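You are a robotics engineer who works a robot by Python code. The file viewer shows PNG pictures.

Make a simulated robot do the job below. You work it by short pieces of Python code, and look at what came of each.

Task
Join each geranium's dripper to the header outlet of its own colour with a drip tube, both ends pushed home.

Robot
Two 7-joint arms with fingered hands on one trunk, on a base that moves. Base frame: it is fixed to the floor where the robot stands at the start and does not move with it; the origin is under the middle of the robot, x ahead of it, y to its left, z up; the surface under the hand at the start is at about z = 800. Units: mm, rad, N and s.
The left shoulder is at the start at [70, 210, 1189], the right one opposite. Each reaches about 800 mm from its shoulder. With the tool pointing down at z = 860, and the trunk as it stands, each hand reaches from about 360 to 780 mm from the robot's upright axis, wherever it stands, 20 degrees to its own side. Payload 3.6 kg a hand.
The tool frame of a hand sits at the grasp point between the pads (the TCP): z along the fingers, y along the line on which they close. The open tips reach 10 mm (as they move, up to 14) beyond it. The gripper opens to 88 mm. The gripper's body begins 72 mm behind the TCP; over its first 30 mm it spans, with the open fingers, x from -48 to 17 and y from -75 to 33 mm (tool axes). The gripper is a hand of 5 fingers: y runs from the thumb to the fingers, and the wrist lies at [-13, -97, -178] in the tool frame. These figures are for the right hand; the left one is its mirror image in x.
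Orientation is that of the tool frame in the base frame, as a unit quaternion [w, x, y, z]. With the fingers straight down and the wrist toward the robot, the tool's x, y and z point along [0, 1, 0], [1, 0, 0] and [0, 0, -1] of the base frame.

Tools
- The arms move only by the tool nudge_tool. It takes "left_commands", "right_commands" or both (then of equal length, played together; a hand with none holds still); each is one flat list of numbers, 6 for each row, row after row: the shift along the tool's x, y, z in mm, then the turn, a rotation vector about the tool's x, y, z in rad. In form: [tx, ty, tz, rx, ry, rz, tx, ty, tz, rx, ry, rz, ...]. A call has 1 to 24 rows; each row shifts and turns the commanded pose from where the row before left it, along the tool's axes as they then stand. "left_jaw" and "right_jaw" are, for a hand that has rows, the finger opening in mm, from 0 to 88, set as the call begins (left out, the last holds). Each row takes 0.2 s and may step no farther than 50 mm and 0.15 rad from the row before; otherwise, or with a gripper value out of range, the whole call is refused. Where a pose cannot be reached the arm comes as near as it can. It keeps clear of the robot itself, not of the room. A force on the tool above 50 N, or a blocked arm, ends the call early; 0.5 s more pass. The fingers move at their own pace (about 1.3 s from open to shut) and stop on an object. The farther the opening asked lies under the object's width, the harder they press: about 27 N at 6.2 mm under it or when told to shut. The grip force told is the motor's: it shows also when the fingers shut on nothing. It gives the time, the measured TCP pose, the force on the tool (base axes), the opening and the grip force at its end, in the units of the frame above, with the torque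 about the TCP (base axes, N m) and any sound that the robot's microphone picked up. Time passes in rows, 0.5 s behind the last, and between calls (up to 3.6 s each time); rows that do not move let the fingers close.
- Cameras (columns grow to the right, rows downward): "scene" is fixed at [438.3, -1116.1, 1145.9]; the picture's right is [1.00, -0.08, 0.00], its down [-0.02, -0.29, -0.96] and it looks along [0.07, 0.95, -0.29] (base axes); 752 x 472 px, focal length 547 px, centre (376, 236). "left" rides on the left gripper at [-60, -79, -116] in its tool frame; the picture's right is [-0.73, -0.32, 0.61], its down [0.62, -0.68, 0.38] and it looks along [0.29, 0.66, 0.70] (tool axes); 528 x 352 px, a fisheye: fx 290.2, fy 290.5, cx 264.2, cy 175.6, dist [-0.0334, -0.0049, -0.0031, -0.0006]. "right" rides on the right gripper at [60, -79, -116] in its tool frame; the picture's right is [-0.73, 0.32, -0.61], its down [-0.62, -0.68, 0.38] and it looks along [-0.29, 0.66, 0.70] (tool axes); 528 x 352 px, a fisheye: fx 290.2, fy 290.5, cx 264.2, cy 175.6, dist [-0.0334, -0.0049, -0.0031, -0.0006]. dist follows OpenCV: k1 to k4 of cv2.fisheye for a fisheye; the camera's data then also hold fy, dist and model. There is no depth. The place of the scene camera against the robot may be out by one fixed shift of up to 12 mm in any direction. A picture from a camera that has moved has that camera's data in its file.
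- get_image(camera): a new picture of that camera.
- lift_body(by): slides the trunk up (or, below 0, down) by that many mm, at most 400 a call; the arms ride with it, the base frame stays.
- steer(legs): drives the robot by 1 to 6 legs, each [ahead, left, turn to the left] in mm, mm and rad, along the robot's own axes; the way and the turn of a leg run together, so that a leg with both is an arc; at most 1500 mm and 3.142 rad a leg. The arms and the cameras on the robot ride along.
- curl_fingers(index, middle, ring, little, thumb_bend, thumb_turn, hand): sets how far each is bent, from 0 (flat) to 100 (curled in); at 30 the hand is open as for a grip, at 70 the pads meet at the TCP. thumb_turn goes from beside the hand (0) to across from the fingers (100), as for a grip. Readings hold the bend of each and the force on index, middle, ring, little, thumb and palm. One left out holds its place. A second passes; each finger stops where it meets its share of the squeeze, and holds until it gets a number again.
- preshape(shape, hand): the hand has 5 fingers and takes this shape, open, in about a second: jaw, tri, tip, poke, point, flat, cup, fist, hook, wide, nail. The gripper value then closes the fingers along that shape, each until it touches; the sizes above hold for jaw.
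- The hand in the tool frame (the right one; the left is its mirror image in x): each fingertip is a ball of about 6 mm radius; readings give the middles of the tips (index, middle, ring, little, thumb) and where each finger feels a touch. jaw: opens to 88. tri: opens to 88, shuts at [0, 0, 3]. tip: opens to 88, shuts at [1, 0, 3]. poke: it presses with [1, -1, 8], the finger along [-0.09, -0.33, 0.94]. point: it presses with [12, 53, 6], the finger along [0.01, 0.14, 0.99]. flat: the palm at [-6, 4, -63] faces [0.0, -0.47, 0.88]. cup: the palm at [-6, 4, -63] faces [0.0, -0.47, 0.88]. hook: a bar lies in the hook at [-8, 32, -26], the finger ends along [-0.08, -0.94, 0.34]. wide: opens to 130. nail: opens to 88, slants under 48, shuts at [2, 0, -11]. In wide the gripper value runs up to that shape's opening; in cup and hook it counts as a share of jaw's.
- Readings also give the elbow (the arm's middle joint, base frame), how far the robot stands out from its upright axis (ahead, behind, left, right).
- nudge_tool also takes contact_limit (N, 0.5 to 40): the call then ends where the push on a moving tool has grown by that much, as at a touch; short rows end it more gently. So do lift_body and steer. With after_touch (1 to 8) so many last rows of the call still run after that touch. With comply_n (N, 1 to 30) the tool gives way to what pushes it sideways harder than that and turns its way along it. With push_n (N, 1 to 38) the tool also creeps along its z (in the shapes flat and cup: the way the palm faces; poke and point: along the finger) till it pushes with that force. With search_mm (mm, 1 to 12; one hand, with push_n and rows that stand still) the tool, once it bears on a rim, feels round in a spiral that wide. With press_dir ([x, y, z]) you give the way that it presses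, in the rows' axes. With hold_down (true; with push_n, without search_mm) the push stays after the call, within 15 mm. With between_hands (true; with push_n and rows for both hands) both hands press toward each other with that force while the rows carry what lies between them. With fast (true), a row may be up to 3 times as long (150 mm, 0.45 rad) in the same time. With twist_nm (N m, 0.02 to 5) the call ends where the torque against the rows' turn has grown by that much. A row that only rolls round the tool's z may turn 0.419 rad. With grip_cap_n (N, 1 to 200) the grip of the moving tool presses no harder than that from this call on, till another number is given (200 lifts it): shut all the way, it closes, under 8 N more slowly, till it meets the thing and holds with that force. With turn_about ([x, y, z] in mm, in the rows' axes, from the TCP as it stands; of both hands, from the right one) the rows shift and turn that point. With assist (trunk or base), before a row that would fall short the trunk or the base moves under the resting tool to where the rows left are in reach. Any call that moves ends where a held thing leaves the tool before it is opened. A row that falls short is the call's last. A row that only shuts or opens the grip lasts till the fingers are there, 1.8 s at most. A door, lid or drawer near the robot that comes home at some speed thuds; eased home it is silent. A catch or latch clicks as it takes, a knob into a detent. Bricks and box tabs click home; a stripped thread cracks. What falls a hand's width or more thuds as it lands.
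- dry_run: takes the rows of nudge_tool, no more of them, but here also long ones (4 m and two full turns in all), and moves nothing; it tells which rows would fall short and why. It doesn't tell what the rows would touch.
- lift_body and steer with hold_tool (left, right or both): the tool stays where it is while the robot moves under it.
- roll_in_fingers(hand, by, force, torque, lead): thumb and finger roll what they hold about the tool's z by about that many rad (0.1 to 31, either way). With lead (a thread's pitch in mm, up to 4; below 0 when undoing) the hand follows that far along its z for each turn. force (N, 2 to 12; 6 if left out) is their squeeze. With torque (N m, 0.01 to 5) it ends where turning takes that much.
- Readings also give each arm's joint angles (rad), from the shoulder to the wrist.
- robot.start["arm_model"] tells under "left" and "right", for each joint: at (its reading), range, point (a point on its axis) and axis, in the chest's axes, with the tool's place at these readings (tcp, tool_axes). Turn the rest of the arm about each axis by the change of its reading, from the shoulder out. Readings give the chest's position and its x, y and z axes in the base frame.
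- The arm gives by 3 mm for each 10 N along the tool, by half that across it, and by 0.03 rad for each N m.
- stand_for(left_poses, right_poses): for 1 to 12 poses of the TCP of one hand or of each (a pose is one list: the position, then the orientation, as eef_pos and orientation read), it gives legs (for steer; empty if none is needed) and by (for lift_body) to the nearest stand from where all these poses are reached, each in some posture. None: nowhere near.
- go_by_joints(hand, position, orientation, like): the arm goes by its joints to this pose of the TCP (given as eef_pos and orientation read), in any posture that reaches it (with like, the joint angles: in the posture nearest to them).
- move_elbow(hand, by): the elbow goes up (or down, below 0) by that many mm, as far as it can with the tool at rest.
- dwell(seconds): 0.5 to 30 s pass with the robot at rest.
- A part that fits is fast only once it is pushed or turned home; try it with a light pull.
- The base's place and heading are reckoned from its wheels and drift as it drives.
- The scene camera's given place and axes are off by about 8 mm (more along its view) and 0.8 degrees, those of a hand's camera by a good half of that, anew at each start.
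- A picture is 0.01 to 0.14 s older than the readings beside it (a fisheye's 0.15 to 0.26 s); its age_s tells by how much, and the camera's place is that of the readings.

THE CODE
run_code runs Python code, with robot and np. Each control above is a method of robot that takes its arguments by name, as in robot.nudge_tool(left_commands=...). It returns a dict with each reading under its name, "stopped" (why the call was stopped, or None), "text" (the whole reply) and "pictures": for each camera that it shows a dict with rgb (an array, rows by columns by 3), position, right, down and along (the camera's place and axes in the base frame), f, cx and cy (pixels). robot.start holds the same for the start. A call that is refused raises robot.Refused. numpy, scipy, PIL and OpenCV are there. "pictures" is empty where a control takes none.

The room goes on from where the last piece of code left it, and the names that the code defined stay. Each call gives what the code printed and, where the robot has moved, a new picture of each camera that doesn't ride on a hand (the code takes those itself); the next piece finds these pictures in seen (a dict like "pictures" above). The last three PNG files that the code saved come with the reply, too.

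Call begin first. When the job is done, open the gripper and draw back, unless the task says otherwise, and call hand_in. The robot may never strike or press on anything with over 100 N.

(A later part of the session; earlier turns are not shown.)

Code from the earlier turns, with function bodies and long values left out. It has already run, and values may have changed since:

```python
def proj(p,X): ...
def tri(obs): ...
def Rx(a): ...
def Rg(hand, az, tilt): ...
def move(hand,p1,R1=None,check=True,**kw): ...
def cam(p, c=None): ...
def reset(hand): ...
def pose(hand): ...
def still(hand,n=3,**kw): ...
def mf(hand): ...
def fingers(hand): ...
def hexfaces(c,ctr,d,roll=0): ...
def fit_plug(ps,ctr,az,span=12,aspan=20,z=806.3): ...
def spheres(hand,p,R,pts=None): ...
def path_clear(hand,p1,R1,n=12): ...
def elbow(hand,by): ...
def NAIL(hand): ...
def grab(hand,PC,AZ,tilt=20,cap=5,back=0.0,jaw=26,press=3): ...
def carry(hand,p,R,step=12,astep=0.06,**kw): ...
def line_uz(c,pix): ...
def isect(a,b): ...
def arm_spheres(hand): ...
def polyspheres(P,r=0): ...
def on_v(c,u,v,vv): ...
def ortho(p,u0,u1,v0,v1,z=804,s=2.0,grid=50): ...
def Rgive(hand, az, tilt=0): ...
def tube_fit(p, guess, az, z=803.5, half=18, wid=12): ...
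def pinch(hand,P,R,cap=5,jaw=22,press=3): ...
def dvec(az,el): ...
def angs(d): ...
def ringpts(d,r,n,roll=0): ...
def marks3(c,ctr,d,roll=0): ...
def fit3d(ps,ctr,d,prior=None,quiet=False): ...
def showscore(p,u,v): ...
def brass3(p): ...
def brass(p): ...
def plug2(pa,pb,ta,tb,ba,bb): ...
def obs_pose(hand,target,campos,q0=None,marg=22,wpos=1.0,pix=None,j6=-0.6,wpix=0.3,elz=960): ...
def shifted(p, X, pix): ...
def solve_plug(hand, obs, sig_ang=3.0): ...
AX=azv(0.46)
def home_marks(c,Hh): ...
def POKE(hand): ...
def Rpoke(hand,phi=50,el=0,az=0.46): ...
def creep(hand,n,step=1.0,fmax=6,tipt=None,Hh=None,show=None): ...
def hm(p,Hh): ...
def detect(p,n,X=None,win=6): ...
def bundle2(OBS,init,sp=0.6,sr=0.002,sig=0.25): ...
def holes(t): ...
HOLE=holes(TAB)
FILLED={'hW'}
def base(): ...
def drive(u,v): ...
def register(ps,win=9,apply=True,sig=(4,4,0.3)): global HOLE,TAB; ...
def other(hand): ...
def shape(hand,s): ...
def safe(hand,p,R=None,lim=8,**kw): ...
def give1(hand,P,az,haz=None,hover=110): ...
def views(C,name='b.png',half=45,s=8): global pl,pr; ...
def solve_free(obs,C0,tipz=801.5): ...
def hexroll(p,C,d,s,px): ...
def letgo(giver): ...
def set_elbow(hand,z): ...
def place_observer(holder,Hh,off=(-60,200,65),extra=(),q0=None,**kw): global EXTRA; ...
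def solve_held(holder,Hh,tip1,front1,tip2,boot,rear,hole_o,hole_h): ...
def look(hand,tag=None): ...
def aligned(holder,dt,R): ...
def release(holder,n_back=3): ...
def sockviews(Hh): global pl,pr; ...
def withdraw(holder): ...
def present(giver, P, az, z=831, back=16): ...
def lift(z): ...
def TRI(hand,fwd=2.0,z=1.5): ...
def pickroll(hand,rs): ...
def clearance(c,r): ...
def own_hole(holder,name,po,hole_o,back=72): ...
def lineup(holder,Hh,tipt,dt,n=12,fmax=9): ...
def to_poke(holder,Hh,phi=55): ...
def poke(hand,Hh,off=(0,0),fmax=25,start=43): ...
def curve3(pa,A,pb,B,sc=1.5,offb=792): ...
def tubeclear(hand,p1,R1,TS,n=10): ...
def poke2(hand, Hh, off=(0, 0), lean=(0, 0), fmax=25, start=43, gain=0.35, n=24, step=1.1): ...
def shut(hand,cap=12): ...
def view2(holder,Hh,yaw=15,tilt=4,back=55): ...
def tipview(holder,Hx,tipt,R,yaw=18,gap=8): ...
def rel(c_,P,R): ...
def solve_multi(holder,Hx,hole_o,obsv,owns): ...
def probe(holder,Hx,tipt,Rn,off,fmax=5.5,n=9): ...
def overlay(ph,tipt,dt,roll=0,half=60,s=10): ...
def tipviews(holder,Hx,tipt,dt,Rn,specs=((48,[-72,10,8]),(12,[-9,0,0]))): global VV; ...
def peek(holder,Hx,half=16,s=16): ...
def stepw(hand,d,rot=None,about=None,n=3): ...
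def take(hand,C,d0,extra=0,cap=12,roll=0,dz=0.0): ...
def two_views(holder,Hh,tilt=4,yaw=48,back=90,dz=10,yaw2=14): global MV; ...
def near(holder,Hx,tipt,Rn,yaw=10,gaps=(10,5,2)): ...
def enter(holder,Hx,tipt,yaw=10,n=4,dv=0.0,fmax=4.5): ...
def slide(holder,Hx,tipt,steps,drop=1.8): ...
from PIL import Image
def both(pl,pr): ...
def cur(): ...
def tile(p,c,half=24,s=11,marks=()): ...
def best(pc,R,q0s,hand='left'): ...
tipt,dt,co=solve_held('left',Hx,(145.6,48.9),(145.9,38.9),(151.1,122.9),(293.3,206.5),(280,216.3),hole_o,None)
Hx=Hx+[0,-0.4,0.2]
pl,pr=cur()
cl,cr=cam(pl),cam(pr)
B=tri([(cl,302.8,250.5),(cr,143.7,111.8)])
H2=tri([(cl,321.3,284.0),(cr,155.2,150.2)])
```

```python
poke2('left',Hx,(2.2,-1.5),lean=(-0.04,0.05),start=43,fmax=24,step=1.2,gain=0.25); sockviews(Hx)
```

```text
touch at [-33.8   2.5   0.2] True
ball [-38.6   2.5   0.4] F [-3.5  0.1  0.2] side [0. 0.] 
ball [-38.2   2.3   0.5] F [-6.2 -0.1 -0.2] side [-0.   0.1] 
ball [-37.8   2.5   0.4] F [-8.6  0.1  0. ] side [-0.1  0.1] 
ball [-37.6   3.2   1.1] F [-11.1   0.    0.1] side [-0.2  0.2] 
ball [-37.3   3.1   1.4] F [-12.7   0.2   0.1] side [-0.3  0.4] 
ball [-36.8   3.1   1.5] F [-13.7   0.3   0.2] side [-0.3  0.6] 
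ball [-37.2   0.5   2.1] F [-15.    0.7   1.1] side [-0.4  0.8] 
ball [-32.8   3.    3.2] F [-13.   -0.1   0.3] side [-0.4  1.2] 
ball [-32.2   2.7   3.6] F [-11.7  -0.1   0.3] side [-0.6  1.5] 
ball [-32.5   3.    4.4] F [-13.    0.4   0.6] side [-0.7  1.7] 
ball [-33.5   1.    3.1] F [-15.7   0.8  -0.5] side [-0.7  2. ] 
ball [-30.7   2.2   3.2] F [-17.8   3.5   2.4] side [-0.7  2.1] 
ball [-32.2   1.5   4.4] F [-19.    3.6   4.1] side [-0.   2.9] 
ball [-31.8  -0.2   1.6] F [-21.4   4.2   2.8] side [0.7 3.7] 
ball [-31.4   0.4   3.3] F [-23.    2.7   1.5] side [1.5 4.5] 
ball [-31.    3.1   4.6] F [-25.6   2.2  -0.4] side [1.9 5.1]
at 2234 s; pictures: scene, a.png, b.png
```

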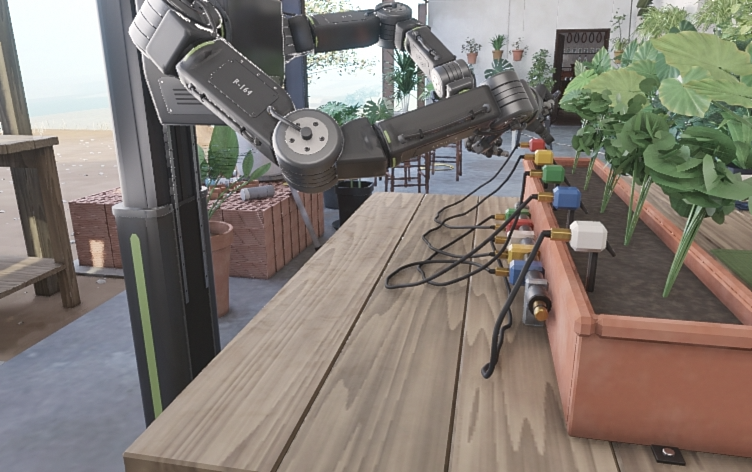

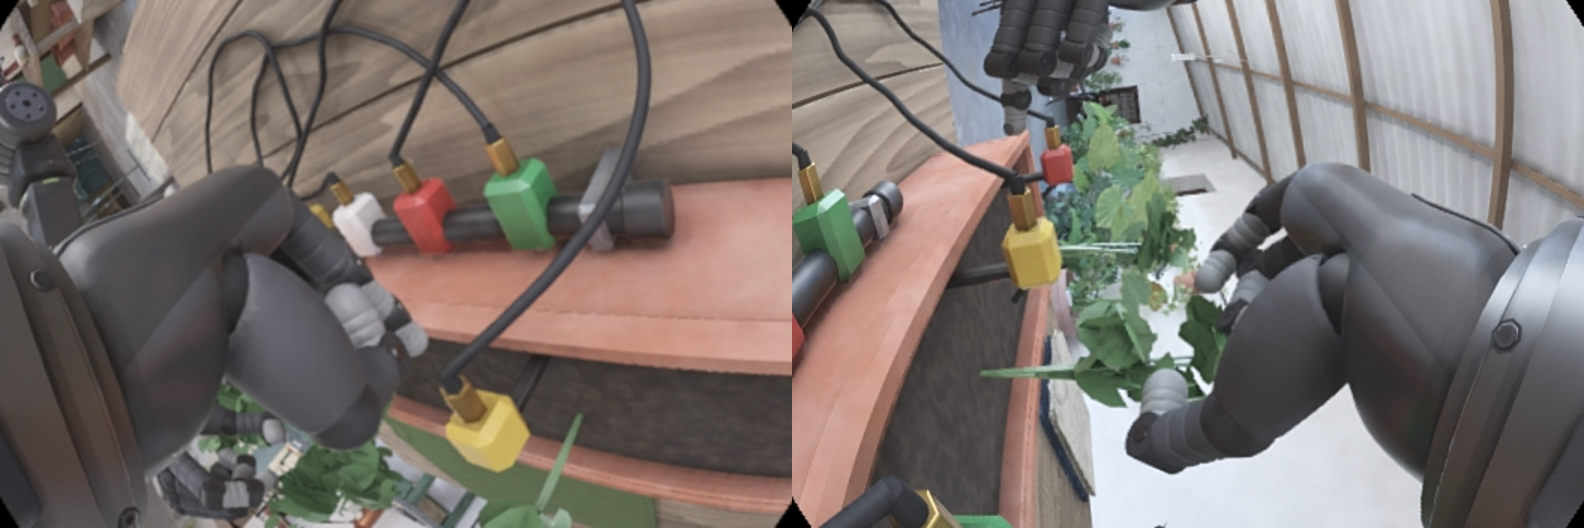

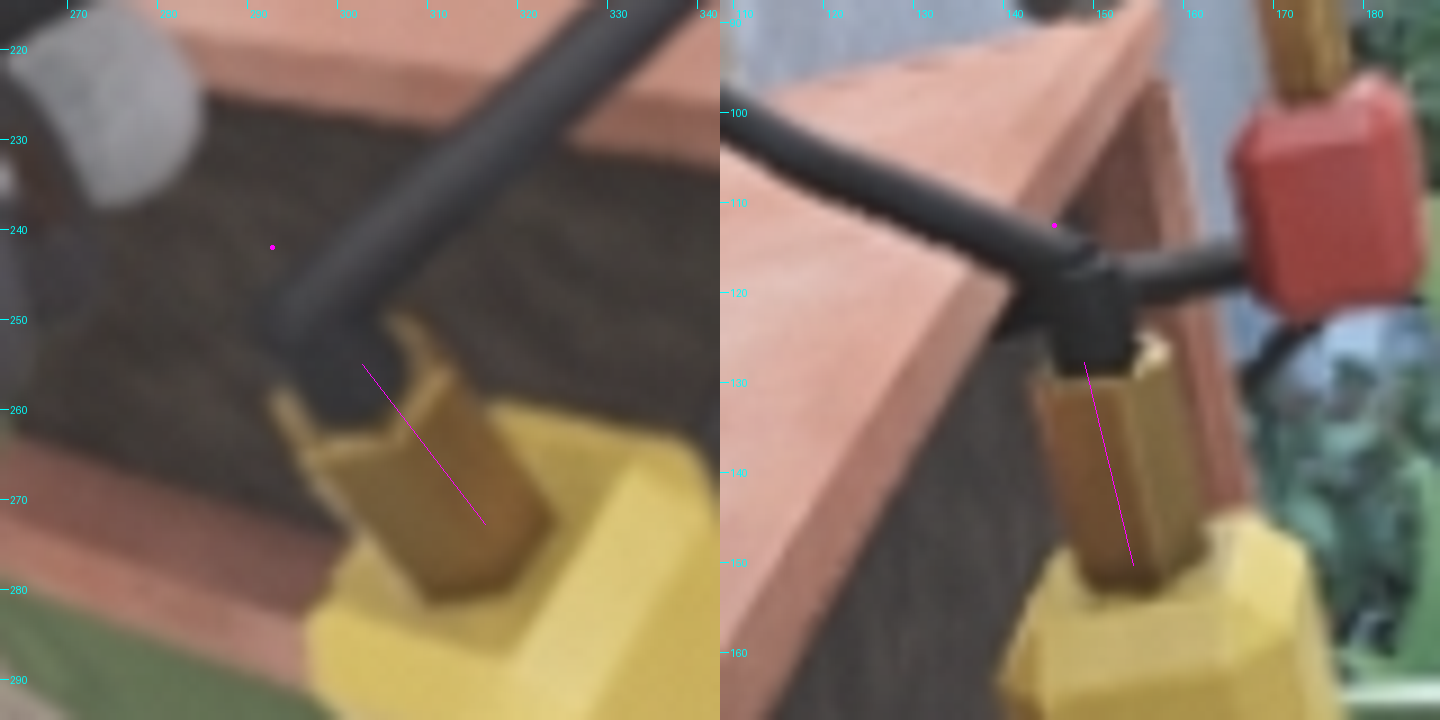

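```python
FILLED.add('dY')
withdraw('left')
shape('left','jaw'); shape('right','jaw')
print(HOLE.keys(), base())
def inspect_all(ps,names,fn,half=22,s=7):
    from PIL import ImageDraw
    tiles=[]
    for n in names:
        row=[]
        for p in ps:
            c=cam(p); X=HOLE[n]-8*AX
            uv=proj(c,X)
            if 15<uv[0]<513 and 15<uv[1]<337:
                t=tile(p,uv,half=half,s=s); ImageDraw.Draw(t).text((5,t.size[1]-14),n+' '+p['hand'],fill='yellow'); row.append(t)
        tiles+=row
    w=2*half*s; cols=5; rows=(len(tiles)+cols-1)//cols
    im=Image.new('RGB',(w*cols,w*max(rows,1)))
    for i,t in enumerate(tiles): im.paste(t,((i%cols)*w,(i//cols)*w))
    im.save(fn)
move('right',[740,-130,1045],Rg('right',-15,0))
move('left',[740,230,1045],Rg('left',15,0))
pl,pr=cur(); both(pl,pr)
inspect_all([pl,pr],list(HOLE.keys()),'b.png')
```

```text
left t 2244.4 p [637.8 331.9 998.9] F [ 0.5  0.8 -0.9] open 0.0 grip 0.2 q [ 1.97  1.3  -2.08  2.12  1.37 -0.79  0.38] stop None
right t 2244.4 p [ 637.8 -185.2 1001.6] F [ 0.9  0.2 -0.5] open 36.2 grip 0.1 q [ 0.67  1.18 -0.57  2.1   1.23 -1.2   0.22] stop None
dict_keys(['hG', 'hR', 'hW', 'hY', 'hB', 'dR', 'dY', 'dG', 'dB', 'dW']) (array([157.199,  73.639]), -0.003999999999999948)
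right t 2249.3 p [ 740.1 -130.8 1043.3] F [ 0.1 -0.4  0.9] open 80.0 grip 0.0 q [ 1.3   0.77 -1.03  1.34  1.76 -1.4  -0.82] stop None
   err 1.9 mm 0.2 deg
left t 2251.5 p [ 738.7  231.6 1045.4] F [ 0.1  0.3 -0.1] open 87.8 grip 0.1 q [ 1.77  0.75 -1.8   1.4   2.18 -1.02 -0.83] stop None
   err 2.1 mm 0.2 deg
at 2252 s; pictures: scene, a.png, b.png
```

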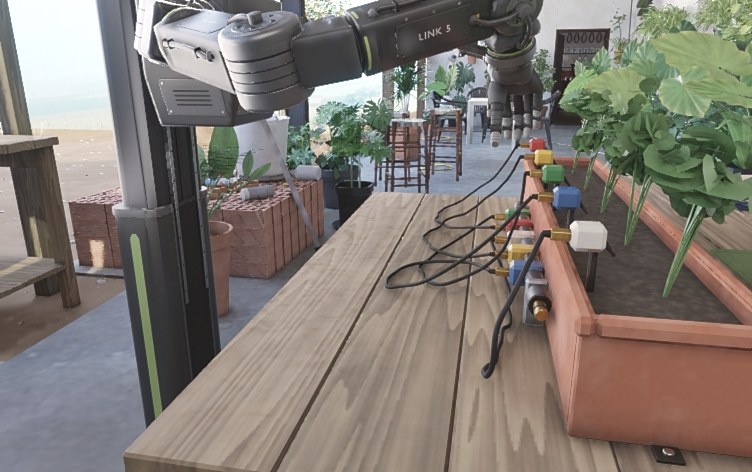

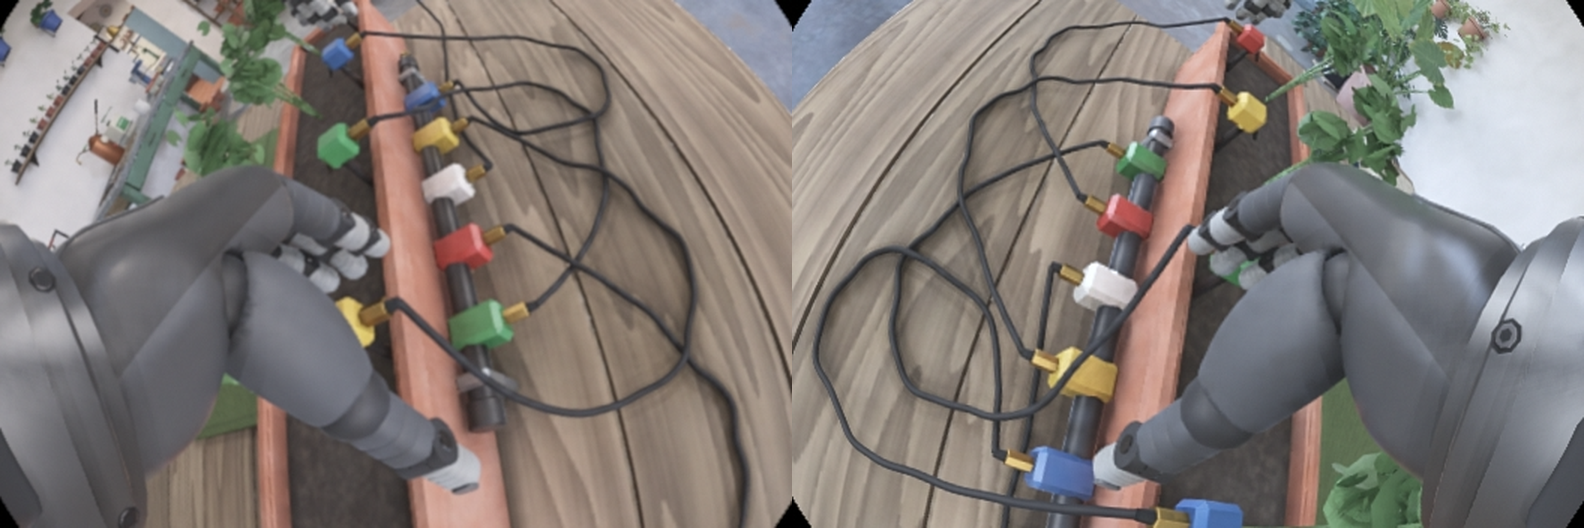

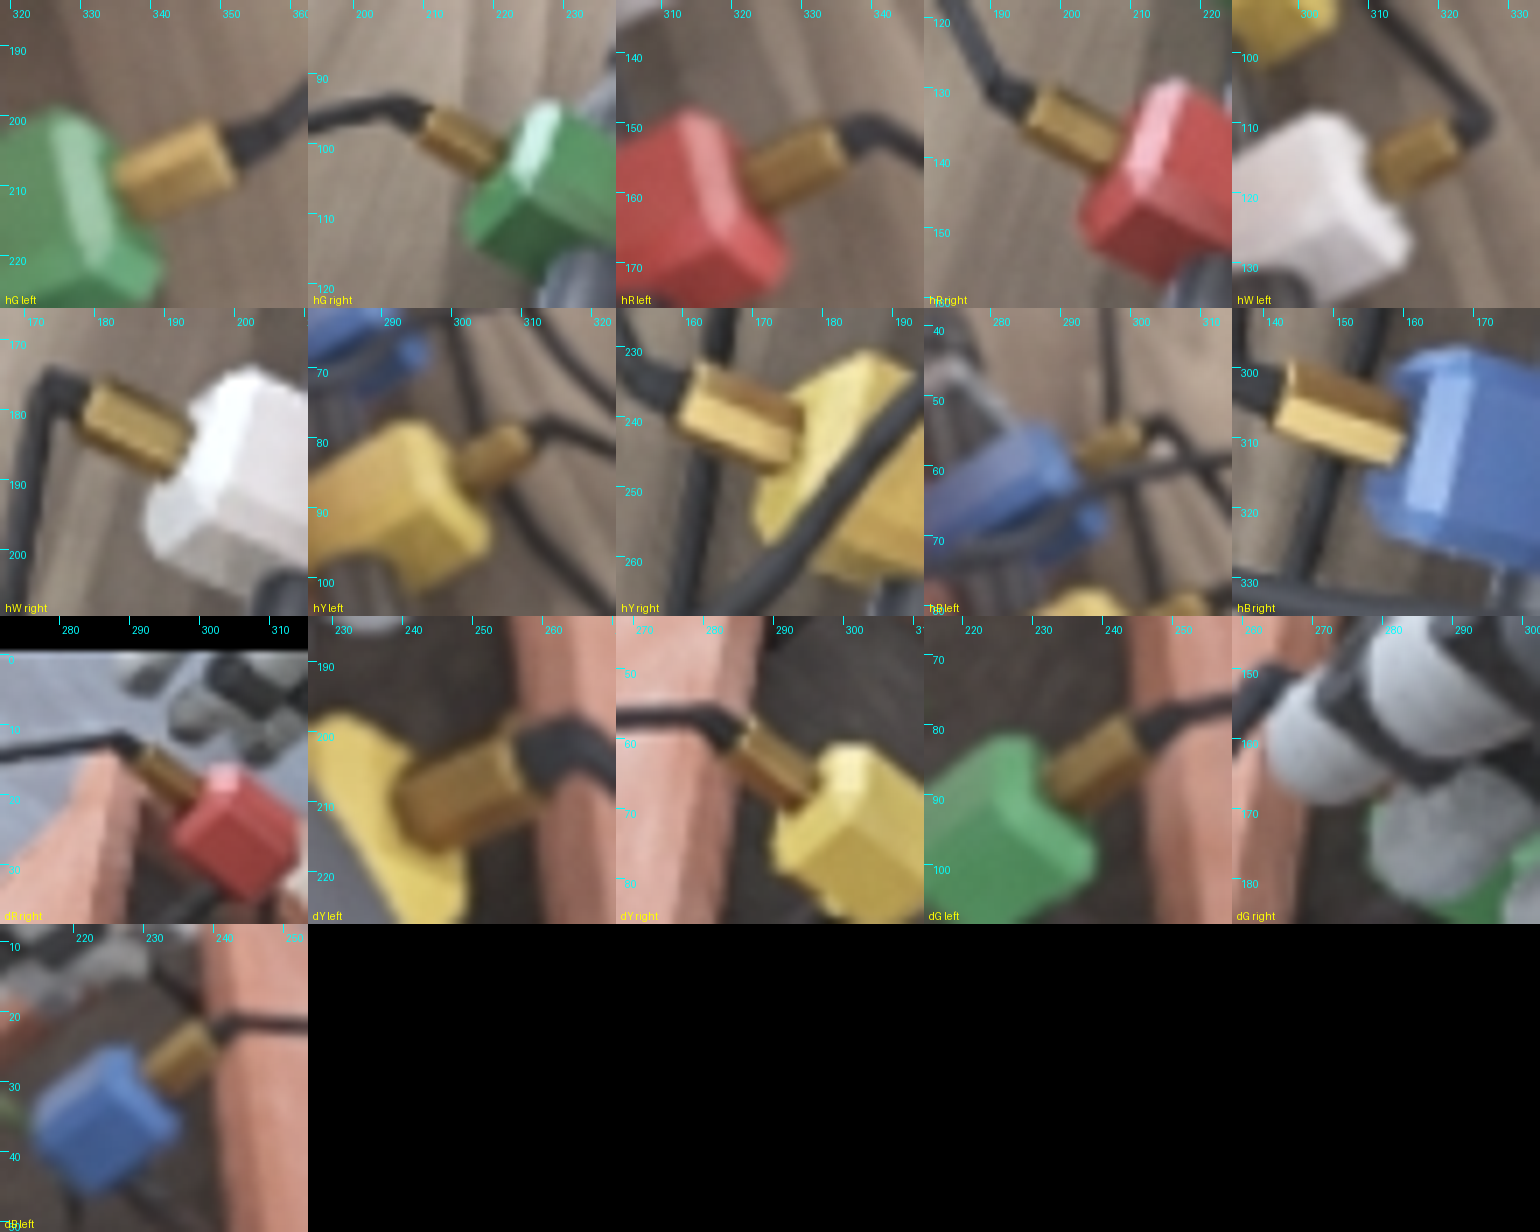

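```python
move('right',[640,-185,1040],Rg('right',-45,5),jaw=88)
move('left',[640,330,1040],Rg('left',45,5),jaw=88)
drive(-60,0)
d=robot.dwell(seconds=3)
print(d['left_opening'],d['right_opening'],d['left_mean force'],d['right_mean force'],pose('left')[0],pose('right')[0])
sc=robot.get_image(camera='scene')['pictures']['scene']
a=Image.fromarray(sc['rgb'])
a.crop((370,120,650,390)).resize((1260,1215),Image.LANCZOS).save('a.png')
s0=Image.fromarray(robot.start['pictures']['scene']['rgb'])
im=Image.new('RGB',(1504,472)); im.paste(s0,(0,0)); im.paste(a,(752,0)); im.save('b.png')
```

```text
right t 2256.3 p [ 641.7 -184.9 1039.3] F [-0.5 -0.7 -0.5] open 80.0 grip 0.1 q [ 1.22  1.3  -1.1   2.05  1.5  -1.07 -0.08] stop None
   err 1.8 mm 0.2 deg
left t 2258.1 p [ 640.6  329.5 1039.1] F [ 0.8  0.3 -0.5] open 87.8 grip 0.2 q [ 2.    1.29 -2.01  2.06  1.6  -0.84 -0.04] stop None
   err 1.2 mm 0.3 deg
base [-57.2   2.4] -0.007 None
87.8 80.0 [0.12, 0.04, 0.09] [0.03, -0.1, 0.02] [ 425.255  254.868 1039.1  ] [ 425.368 -260.426 1039.6  ]
at 2268 s; pictures: scene, a.png, b.png
```

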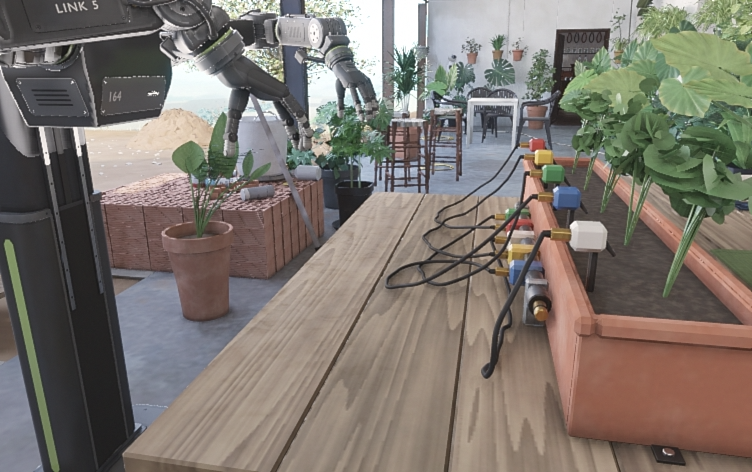

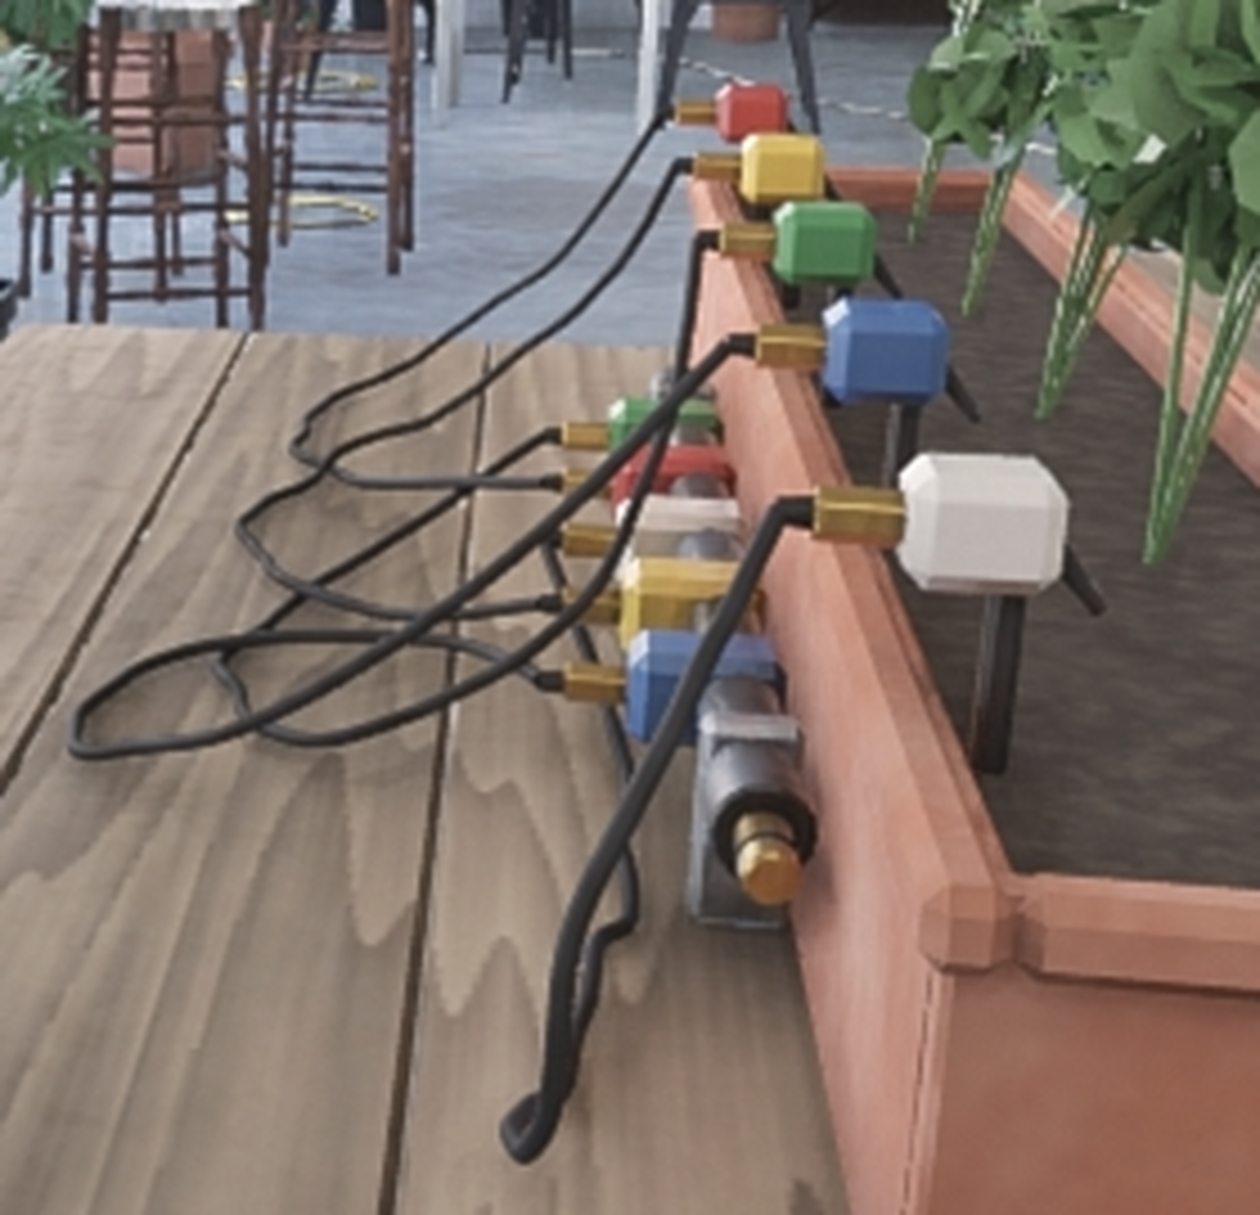

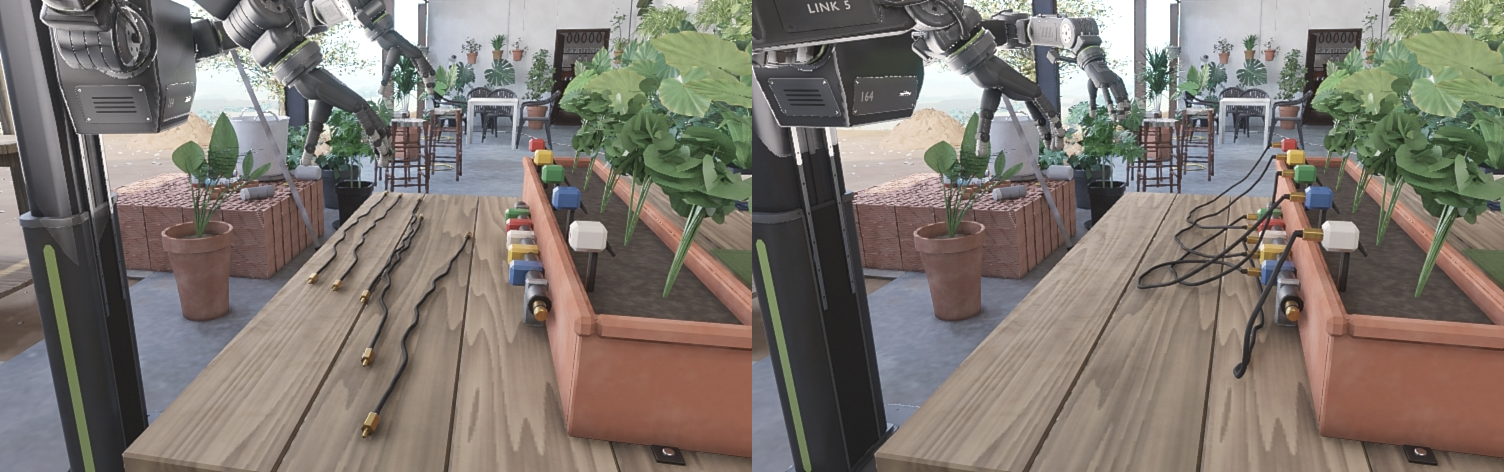

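Request:
hand_in()

```text
Handed in.
```

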